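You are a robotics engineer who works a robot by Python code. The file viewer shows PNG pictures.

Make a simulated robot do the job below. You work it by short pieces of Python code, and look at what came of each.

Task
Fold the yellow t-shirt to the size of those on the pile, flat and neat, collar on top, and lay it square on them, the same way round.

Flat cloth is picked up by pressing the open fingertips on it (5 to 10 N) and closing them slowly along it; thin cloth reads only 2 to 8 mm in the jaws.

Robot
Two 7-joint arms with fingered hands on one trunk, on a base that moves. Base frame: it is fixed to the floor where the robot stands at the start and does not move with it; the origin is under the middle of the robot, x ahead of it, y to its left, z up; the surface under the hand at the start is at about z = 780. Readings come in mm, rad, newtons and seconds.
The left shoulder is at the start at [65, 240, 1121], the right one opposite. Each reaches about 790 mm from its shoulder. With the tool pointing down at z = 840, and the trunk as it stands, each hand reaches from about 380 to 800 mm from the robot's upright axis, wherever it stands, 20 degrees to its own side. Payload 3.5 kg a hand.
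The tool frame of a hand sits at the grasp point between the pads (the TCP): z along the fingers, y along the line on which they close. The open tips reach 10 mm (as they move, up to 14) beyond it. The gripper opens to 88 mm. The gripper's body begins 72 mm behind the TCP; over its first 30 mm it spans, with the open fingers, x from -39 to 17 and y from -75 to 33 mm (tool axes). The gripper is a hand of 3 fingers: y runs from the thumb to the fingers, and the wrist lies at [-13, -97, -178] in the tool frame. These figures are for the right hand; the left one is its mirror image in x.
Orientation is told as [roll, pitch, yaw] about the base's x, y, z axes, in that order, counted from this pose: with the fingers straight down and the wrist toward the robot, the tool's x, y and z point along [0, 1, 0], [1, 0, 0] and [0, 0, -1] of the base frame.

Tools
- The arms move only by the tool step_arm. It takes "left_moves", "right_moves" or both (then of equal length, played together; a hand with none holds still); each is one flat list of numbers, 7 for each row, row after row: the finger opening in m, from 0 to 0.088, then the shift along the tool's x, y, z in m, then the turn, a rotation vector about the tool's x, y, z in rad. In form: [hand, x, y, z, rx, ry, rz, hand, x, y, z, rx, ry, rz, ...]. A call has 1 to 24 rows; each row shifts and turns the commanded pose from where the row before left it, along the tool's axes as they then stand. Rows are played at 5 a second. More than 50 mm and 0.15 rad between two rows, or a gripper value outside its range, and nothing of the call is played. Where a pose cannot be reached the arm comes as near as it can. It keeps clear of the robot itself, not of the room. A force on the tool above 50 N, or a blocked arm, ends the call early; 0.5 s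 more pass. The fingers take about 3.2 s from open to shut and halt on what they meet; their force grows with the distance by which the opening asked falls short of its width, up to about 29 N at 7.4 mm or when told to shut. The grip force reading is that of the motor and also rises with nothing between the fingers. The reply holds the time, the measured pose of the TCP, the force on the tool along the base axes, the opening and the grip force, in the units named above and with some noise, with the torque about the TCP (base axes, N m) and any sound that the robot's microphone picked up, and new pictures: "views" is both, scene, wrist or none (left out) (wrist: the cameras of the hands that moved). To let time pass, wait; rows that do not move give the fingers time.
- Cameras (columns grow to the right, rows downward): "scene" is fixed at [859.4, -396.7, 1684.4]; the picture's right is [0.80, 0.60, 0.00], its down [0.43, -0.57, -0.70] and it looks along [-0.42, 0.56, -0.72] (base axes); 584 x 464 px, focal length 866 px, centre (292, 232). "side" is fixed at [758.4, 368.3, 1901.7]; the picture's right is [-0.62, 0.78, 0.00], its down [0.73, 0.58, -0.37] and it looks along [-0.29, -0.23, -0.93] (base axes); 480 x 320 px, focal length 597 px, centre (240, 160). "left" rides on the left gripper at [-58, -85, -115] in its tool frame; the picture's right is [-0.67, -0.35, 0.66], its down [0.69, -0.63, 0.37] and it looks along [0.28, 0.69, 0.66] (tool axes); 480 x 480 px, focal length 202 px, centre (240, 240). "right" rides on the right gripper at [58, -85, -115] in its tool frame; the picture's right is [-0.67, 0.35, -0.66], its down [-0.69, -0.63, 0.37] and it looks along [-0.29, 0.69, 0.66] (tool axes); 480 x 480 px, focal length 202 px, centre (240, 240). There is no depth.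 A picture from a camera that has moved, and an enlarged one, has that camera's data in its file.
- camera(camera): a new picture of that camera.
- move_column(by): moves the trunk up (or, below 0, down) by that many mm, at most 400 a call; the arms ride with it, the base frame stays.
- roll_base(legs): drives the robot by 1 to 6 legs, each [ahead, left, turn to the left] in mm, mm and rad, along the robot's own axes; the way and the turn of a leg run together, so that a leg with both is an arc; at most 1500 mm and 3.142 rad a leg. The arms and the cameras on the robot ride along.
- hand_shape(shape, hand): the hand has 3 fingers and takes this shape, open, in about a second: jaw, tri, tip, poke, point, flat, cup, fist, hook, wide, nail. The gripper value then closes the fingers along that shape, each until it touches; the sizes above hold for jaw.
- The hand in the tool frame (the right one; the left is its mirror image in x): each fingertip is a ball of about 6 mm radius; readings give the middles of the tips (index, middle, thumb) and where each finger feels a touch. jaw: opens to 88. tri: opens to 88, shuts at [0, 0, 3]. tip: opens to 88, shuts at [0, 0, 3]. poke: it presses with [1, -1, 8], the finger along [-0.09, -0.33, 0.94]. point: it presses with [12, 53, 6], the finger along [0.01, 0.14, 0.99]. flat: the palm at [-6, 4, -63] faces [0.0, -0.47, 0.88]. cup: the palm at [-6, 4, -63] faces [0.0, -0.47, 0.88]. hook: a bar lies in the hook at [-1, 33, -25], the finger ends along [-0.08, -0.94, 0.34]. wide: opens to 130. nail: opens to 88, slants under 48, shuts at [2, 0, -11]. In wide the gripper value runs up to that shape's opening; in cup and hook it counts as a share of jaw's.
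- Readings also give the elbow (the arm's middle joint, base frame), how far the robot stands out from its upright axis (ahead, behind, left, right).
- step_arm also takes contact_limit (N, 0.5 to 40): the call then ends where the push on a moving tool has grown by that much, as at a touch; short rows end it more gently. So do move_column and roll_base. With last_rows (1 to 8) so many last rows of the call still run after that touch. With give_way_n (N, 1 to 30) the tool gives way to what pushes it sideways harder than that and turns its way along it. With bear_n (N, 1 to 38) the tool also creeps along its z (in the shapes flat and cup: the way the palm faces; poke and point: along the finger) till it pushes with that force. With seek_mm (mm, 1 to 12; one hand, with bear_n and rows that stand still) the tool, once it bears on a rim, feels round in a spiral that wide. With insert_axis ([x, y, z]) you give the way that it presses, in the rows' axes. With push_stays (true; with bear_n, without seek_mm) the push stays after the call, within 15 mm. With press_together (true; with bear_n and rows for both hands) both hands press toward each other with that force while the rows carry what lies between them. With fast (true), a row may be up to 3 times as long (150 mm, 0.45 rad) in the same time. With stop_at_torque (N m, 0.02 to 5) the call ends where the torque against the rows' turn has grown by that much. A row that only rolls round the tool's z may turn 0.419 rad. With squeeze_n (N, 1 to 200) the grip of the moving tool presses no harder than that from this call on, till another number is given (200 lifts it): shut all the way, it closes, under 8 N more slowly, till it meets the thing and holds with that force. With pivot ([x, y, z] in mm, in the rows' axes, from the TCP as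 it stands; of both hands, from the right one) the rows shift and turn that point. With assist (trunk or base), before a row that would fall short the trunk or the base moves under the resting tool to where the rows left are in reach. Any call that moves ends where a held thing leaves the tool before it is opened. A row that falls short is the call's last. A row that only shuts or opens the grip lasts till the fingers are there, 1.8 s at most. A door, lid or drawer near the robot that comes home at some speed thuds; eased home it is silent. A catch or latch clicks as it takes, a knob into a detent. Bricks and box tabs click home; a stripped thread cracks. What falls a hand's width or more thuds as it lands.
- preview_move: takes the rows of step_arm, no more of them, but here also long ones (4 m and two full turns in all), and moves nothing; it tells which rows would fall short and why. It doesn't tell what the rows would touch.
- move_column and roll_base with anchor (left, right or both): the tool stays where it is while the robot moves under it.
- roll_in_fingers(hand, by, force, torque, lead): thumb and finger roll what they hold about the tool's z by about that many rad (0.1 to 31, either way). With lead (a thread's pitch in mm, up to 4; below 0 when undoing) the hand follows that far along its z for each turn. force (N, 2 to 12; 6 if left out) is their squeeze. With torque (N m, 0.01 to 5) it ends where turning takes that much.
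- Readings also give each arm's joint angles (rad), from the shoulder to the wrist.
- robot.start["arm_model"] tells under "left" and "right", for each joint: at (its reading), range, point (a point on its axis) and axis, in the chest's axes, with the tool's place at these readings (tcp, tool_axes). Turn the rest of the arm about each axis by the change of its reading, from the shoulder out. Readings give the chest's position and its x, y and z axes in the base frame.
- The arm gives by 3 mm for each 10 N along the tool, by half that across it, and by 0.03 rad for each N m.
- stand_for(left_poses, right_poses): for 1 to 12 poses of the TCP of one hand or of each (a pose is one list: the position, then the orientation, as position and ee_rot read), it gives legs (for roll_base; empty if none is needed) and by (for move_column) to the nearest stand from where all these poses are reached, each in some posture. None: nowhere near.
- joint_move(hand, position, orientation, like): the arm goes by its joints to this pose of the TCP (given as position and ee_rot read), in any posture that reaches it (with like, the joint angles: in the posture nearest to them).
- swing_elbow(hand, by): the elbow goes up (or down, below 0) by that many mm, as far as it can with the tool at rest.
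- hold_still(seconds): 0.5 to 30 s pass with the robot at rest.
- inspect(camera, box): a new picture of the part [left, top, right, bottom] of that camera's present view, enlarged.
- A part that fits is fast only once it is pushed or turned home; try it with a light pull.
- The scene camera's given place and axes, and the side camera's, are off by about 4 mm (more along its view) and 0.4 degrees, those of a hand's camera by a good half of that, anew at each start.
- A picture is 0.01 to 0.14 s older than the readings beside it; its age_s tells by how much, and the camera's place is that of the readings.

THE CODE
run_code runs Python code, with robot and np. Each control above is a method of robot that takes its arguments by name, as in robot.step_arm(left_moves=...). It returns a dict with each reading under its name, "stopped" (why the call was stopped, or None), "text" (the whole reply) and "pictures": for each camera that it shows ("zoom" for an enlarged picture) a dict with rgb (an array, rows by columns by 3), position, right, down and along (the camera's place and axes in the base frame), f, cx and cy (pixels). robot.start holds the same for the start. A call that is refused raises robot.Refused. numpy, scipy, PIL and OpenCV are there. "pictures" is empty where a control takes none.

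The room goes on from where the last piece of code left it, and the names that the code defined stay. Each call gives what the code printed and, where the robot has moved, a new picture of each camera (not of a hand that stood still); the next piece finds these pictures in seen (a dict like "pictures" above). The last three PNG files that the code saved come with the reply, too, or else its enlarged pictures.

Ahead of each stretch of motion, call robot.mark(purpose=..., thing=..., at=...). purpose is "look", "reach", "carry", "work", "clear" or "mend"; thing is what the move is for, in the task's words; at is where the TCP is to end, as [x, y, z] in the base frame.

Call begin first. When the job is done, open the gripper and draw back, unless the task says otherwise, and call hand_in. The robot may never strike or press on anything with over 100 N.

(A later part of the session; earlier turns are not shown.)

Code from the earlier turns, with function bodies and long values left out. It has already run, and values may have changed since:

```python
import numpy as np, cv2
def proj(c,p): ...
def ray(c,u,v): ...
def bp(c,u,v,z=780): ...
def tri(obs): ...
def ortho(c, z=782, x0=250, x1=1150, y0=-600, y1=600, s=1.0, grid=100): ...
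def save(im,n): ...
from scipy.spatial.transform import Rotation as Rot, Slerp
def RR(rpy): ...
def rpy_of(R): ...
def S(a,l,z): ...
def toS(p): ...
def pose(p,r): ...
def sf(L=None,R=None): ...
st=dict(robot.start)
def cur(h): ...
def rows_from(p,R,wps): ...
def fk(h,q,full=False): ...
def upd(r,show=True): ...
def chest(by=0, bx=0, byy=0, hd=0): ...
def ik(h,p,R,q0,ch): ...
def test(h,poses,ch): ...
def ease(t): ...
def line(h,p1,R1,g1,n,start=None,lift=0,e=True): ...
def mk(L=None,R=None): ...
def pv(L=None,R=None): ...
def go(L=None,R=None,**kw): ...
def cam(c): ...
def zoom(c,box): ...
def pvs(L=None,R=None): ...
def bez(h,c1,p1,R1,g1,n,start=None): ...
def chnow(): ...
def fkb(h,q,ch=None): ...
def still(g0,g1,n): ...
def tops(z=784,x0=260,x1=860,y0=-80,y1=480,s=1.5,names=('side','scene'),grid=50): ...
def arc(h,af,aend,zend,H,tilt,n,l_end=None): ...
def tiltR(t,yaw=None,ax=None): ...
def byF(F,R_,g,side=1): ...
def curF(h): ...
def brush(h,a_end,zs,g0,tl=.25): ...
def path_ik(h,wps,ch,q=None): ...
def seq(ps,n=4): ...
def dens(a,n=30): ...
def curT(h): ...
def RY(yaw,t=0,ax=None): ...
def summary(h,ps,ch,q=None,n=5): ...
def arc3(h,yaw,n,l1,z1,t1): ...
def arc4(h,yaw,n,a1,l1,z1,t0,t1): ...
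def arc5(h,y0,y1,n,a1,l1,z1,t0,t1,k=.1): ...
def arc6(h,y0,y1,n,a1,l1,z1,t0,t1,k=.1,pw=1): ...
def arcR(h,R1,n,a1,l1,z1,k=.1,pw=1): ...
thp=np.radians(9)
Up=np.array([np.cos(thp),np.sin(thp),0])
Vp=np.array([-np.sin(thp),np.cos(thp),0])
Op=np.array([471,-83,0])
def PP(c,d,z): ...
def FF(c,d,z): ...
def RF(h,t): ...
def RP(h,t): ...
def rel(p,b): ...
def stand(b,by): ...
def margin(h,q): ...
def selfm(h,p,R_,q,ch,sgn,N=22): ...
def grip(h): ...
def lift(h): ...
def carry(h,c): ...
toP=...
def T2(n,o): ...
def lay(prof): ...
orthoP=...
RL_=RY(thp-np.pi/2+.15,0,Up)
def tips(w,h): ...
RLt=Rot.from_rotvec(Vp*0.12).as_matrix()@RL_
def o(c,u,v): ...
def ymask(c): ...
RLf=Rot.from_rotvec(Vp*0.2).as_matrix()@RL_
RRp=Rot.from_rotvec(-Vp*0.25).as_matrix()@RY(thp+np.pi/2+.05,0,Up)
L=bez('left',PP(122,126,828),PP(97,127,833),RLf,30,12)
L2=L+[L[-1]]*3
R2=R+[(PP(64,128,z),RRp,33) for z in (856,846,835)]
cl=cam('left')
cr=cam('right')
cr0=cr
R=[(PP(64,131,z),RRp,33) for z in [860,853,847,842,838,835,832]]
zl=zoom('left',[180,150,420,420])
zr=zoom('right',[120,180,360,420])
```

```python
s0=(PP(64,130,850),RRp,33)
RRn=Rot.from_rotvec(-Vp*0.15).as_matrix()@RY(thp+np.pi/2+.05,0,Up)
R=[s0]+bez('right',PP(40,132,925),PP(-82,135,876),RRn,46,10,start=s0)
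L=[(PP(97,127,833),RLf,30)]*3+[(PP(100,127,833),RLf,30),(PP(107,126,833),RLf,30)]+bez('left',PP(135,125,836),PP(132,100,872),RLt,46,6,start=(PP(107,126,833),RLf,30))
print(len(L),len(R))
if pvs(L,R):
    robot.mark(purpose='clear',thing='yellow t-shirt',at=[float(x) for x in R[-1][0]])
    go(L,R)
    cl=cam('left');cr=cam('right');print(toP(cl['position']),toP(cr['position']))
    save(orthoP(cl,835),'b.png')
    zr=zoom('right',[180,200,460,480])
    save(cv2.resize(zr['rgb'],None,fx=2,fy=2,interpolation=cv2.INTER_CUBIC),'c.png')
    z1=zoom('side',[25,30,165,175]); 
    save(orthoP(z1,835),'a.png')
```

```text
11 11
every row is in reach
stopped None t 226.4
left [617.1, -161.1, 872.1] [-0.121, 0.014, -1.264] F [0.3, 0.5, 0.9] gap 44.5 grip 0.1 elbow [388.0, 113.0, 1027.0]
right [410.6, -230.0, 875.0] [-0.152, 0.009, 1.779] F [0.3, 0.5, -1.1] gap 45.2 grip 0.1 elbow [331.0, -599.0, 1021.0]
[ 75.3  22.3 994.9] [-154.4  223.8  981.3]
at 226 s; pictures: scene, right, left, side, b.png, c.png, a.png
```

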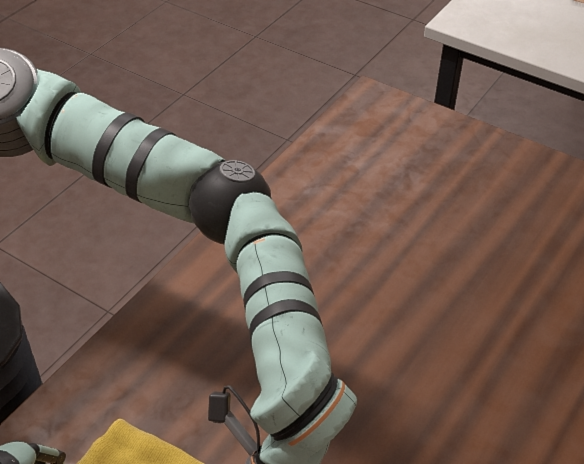

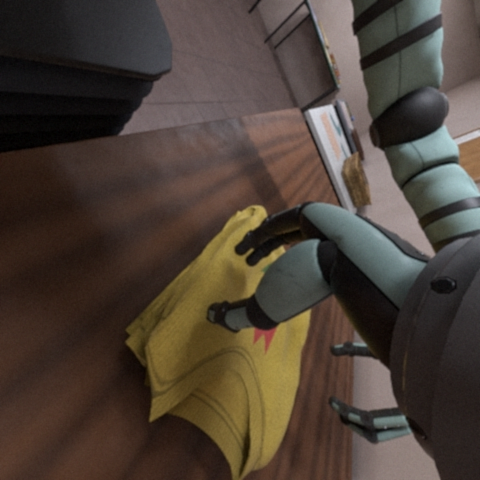

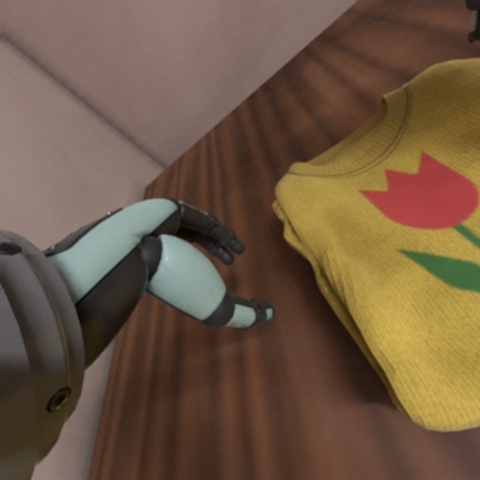

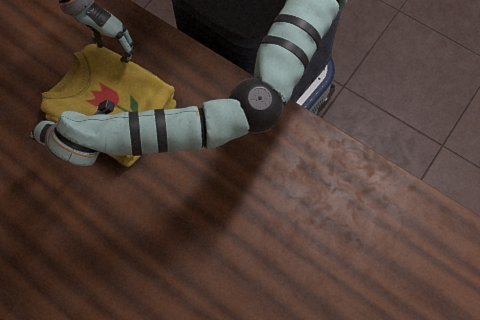

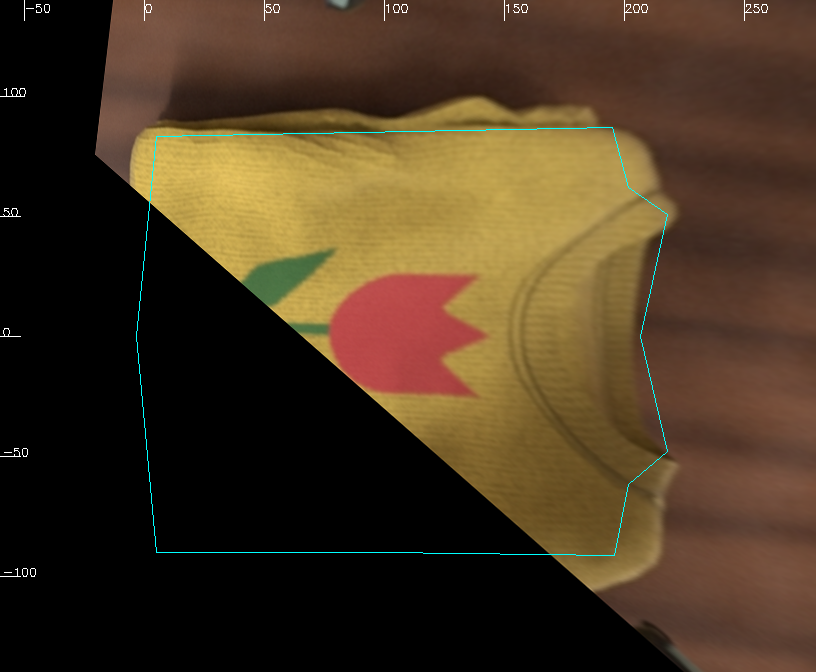

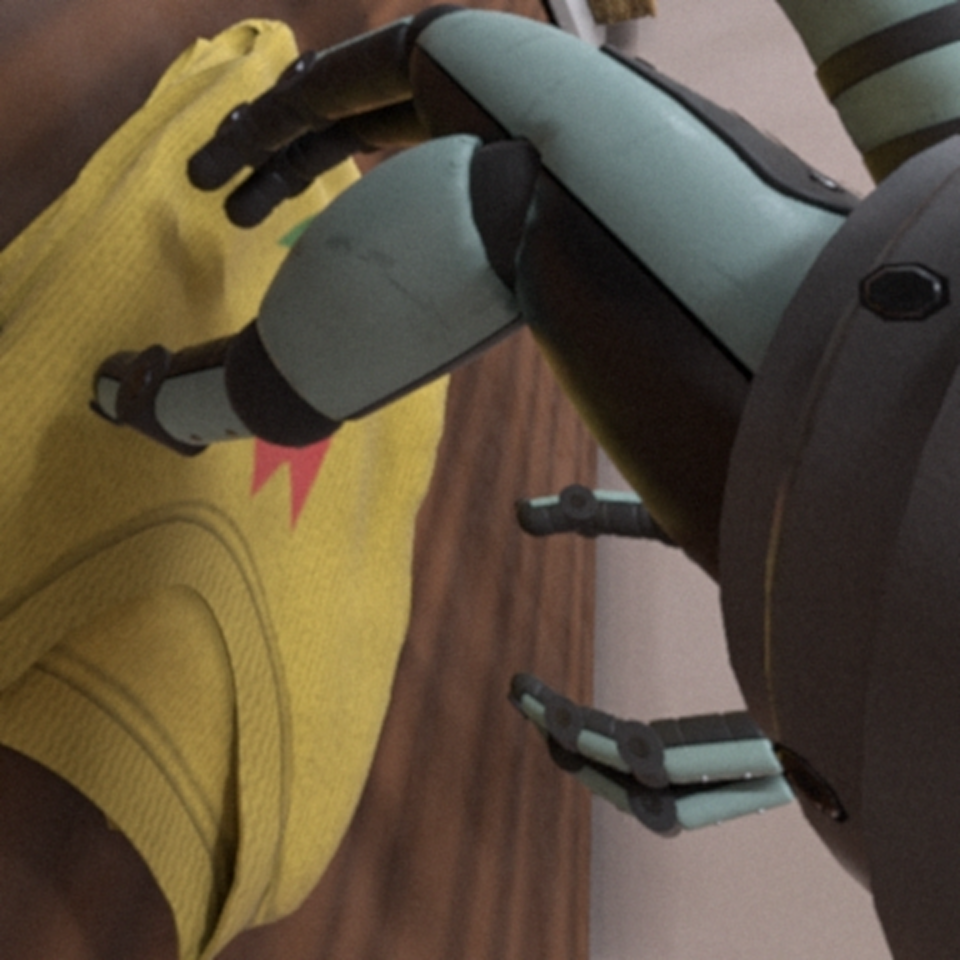

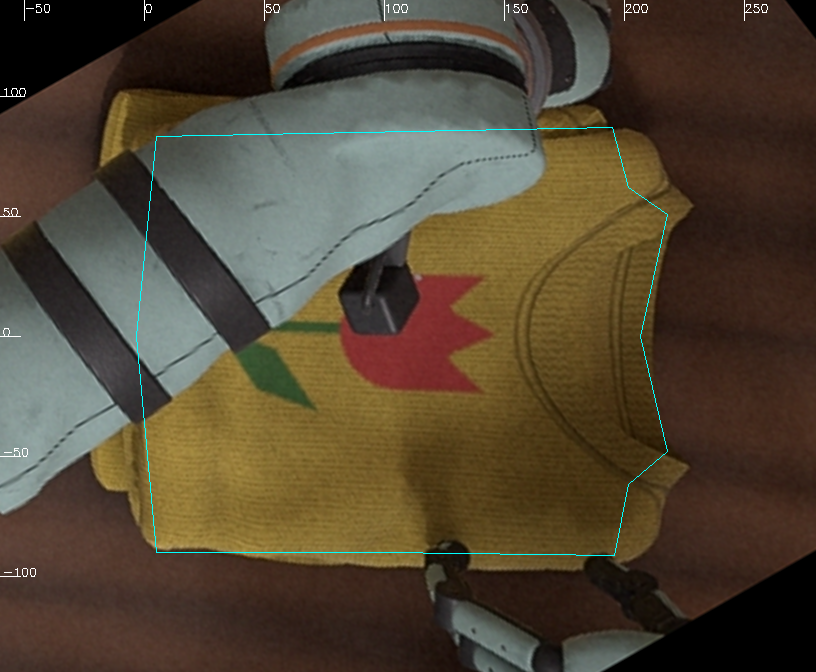

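```python
for u,v in [(449,385),(443,430),(430,480),(415,530),(411,590),(400,660),(380,730),(355,805),(330,870)]:
    d=ray(zr,u/2,v/2);out=[]
    for c in [70,80]:
        s=(c-(zr['position']-Op)@Up)/(d@Up);out.append(toP(zr['position']+s*d))
    print('far sil',u,v,*out)
for u,v in [(440,66),(455,61),(470,59),(479,58)]:
    d=ray(cl,u,v);out=[]
    for c in [-80,-90]:
        s=(c-(cl['position']-Op)@Up)/(d@Up);out.append(toP(cl['position']+s*d))
    print('near sil',*out)
```

```text
far sil 449 385 [ 70.   49.4 858.8] [ 80.   41.6 853.4]
far sil 443 430 [ 70.   69.5 859.2] [ 80.   62.6 853.8]
far sil 430 480 [ 70.   89.6 857.3] [ 80.   83.6 851.7]
far sil 415 530 [ 70.  107.9 854.7] [ 80.  102.7 849.1]
far sil 411 590 [ 70.  127.1 856.8] [ 80.  122.8 851.2]
far sil 400 660 [ 70.  147.  856.9] [ 80.  143.6 851.3]
far sil 380 730 [ 70.  165.2 854.3] [ 80.  162.6 848.6]
far sil 355 805 [ 70.  182.8 850.8] [ 80.  181.  844.9]
far sil 330 870 [ 70.  197.  847.1] [ 80.  195.8 841.1]
near sil [-80.  192.6 848. ] [-90.  203.5 838.6]
near sil [-80.  180.4 853.7] [-90.  190.6 844.6]
near sil [-80.  169.5 856.6] [-90.  178.9 847.7]
near sil [-80.  163.4 858.1] [-90.  172.5 849.3]
at 226 s; pictures: none, as the robot has not moved
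```

```python
L=bez('left',[615,-110,950],np.array([545.,70,960]),RY(-0.8,0,Up),88,11)
R=bez('right',[400,-260,960],np.array([400.,-410,965]),RY(1.15,0,Up),88,11)
if pvs(L,R):
    robot.mark(purpose='clear',thing='yellow t-shirt',at=[545,70,960])
    go(L,R)
    z1=zoom('side',[20,25,195,180]); 
    save(cv2.resize(z1['rgb'],None,fx=2,fy=2,interpolation=cv2.INTER_CUBIC),'a.png')
    save(orthoP(z1,838),'b.png')
```

```text
every row is in reach
stopped None t 229.1
left [544.6, 70.2, 960.6] [0.002, 0.0, -0.801] F [1.2, -0.3, 2.1] gap 82.6 grip 0.0 elbow [248.0, 309.0, 1099.0]
right [400.8, -409.6, 965.5] [0.003, 0.004, 1.152] F [0.2, 1.6, 0.0] gap 83.3 grip 0.0 elbow [168.0, -705.0, 1118.0]
at 229 s; pictures: scene, right, left, side, a.png, b.png
```

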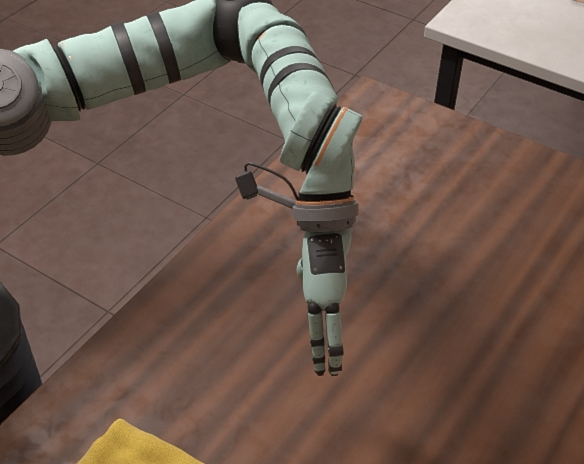

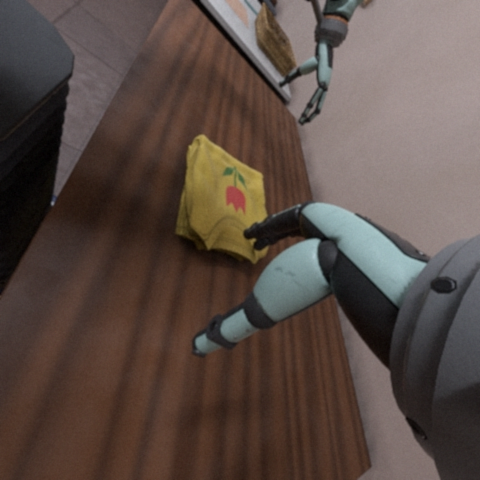

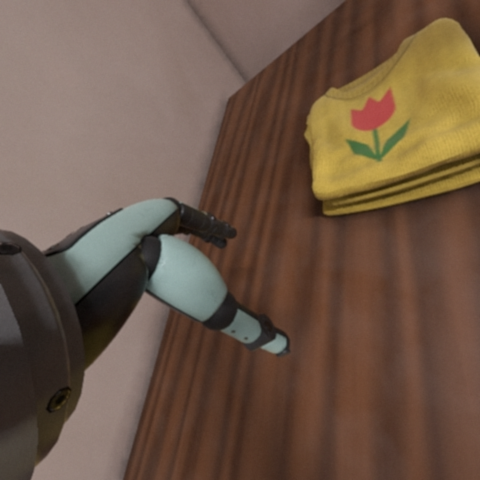

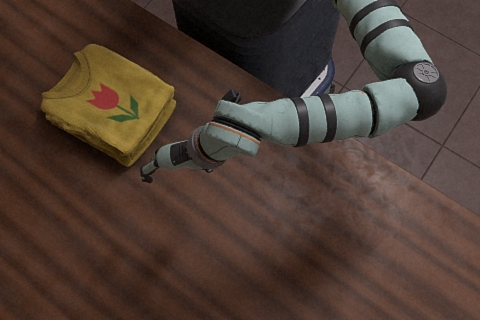

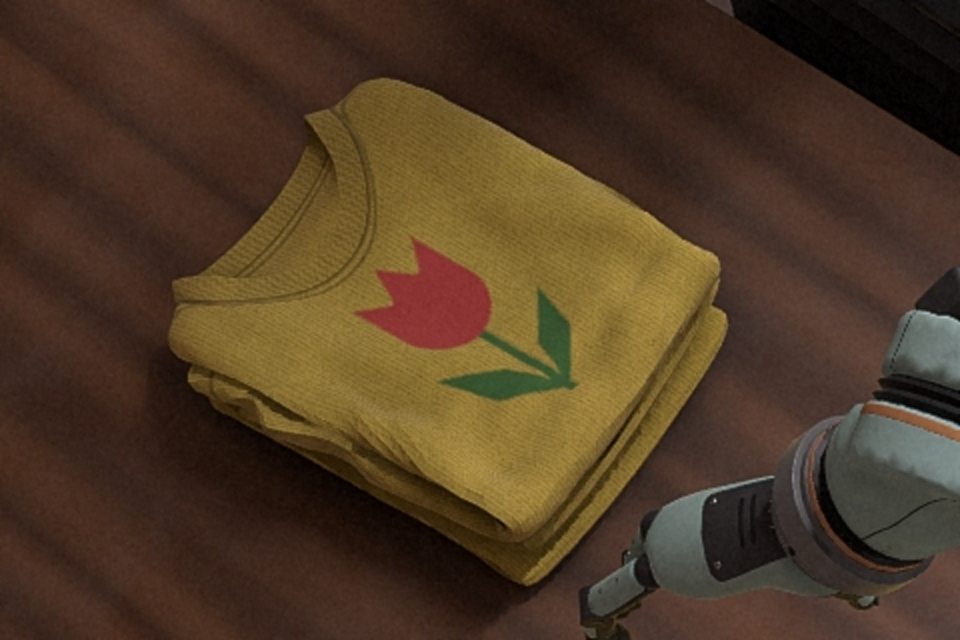

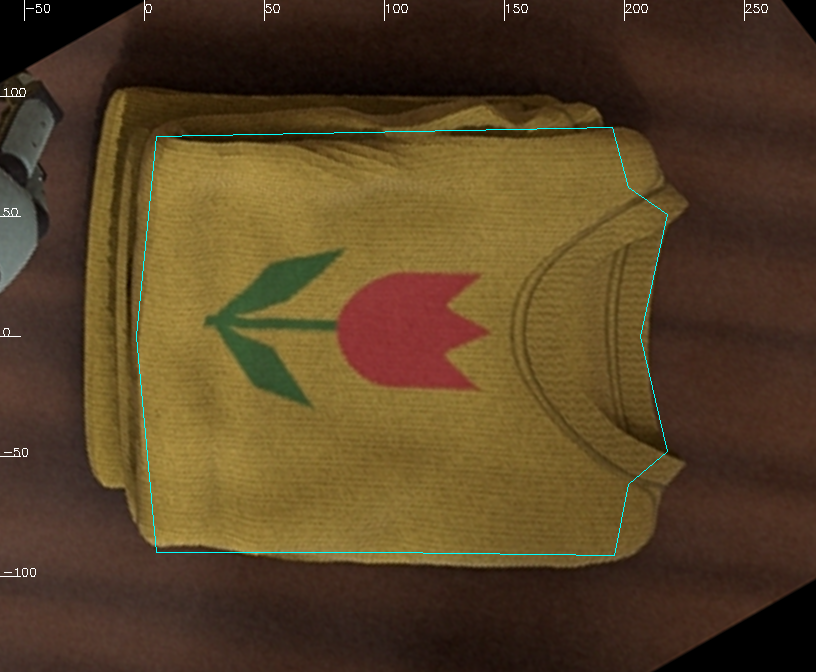

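```python
zl=zoom('left',[280,10,480,230]); zr=zoom('right',[150,120,300,280])
save(np.hstack([zl['rgb'],zr['rgb']]),'a.png')
s0=robot.start['pictures'];sn=cam('side');sc=cam('scene')
save(np.hstack([s0['side']['rgb'],sn['rgb']]),'b.png')
save(np.hstack([s0['scene']['rgb'],sc['rgb']]),'c.png')
```

```text
at 229 s; pictures: a.png, b.png, c.png
```

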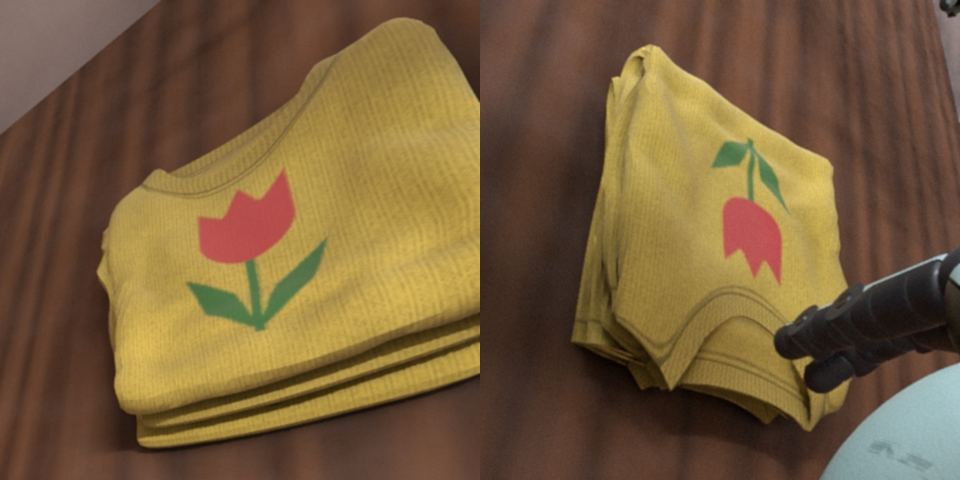

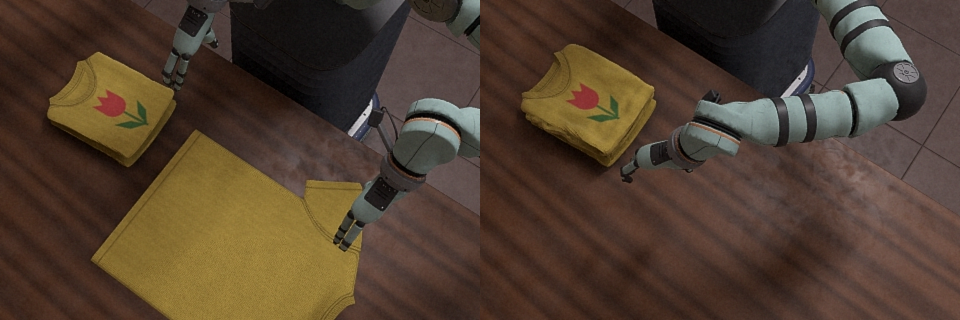

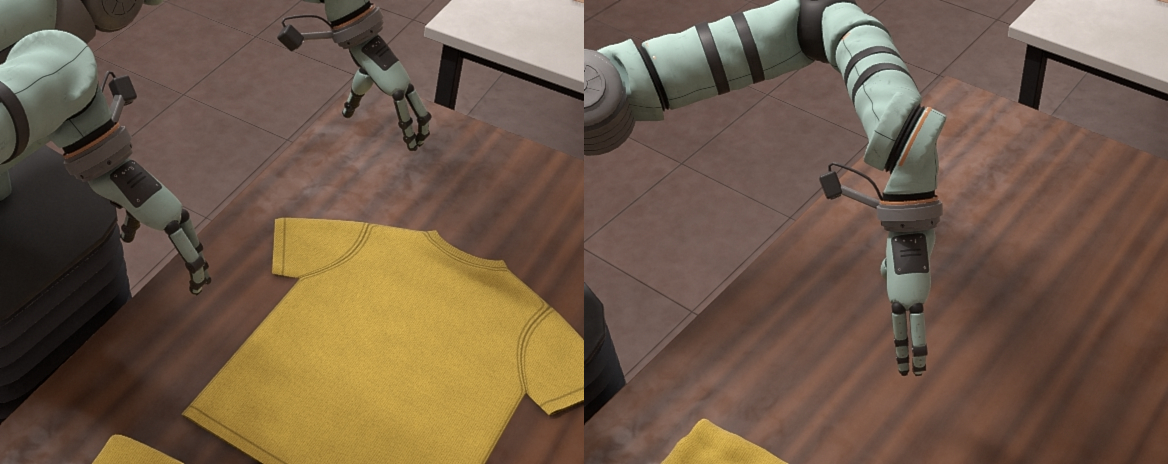

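Request:
hand_in()

```text
Handed in.
```

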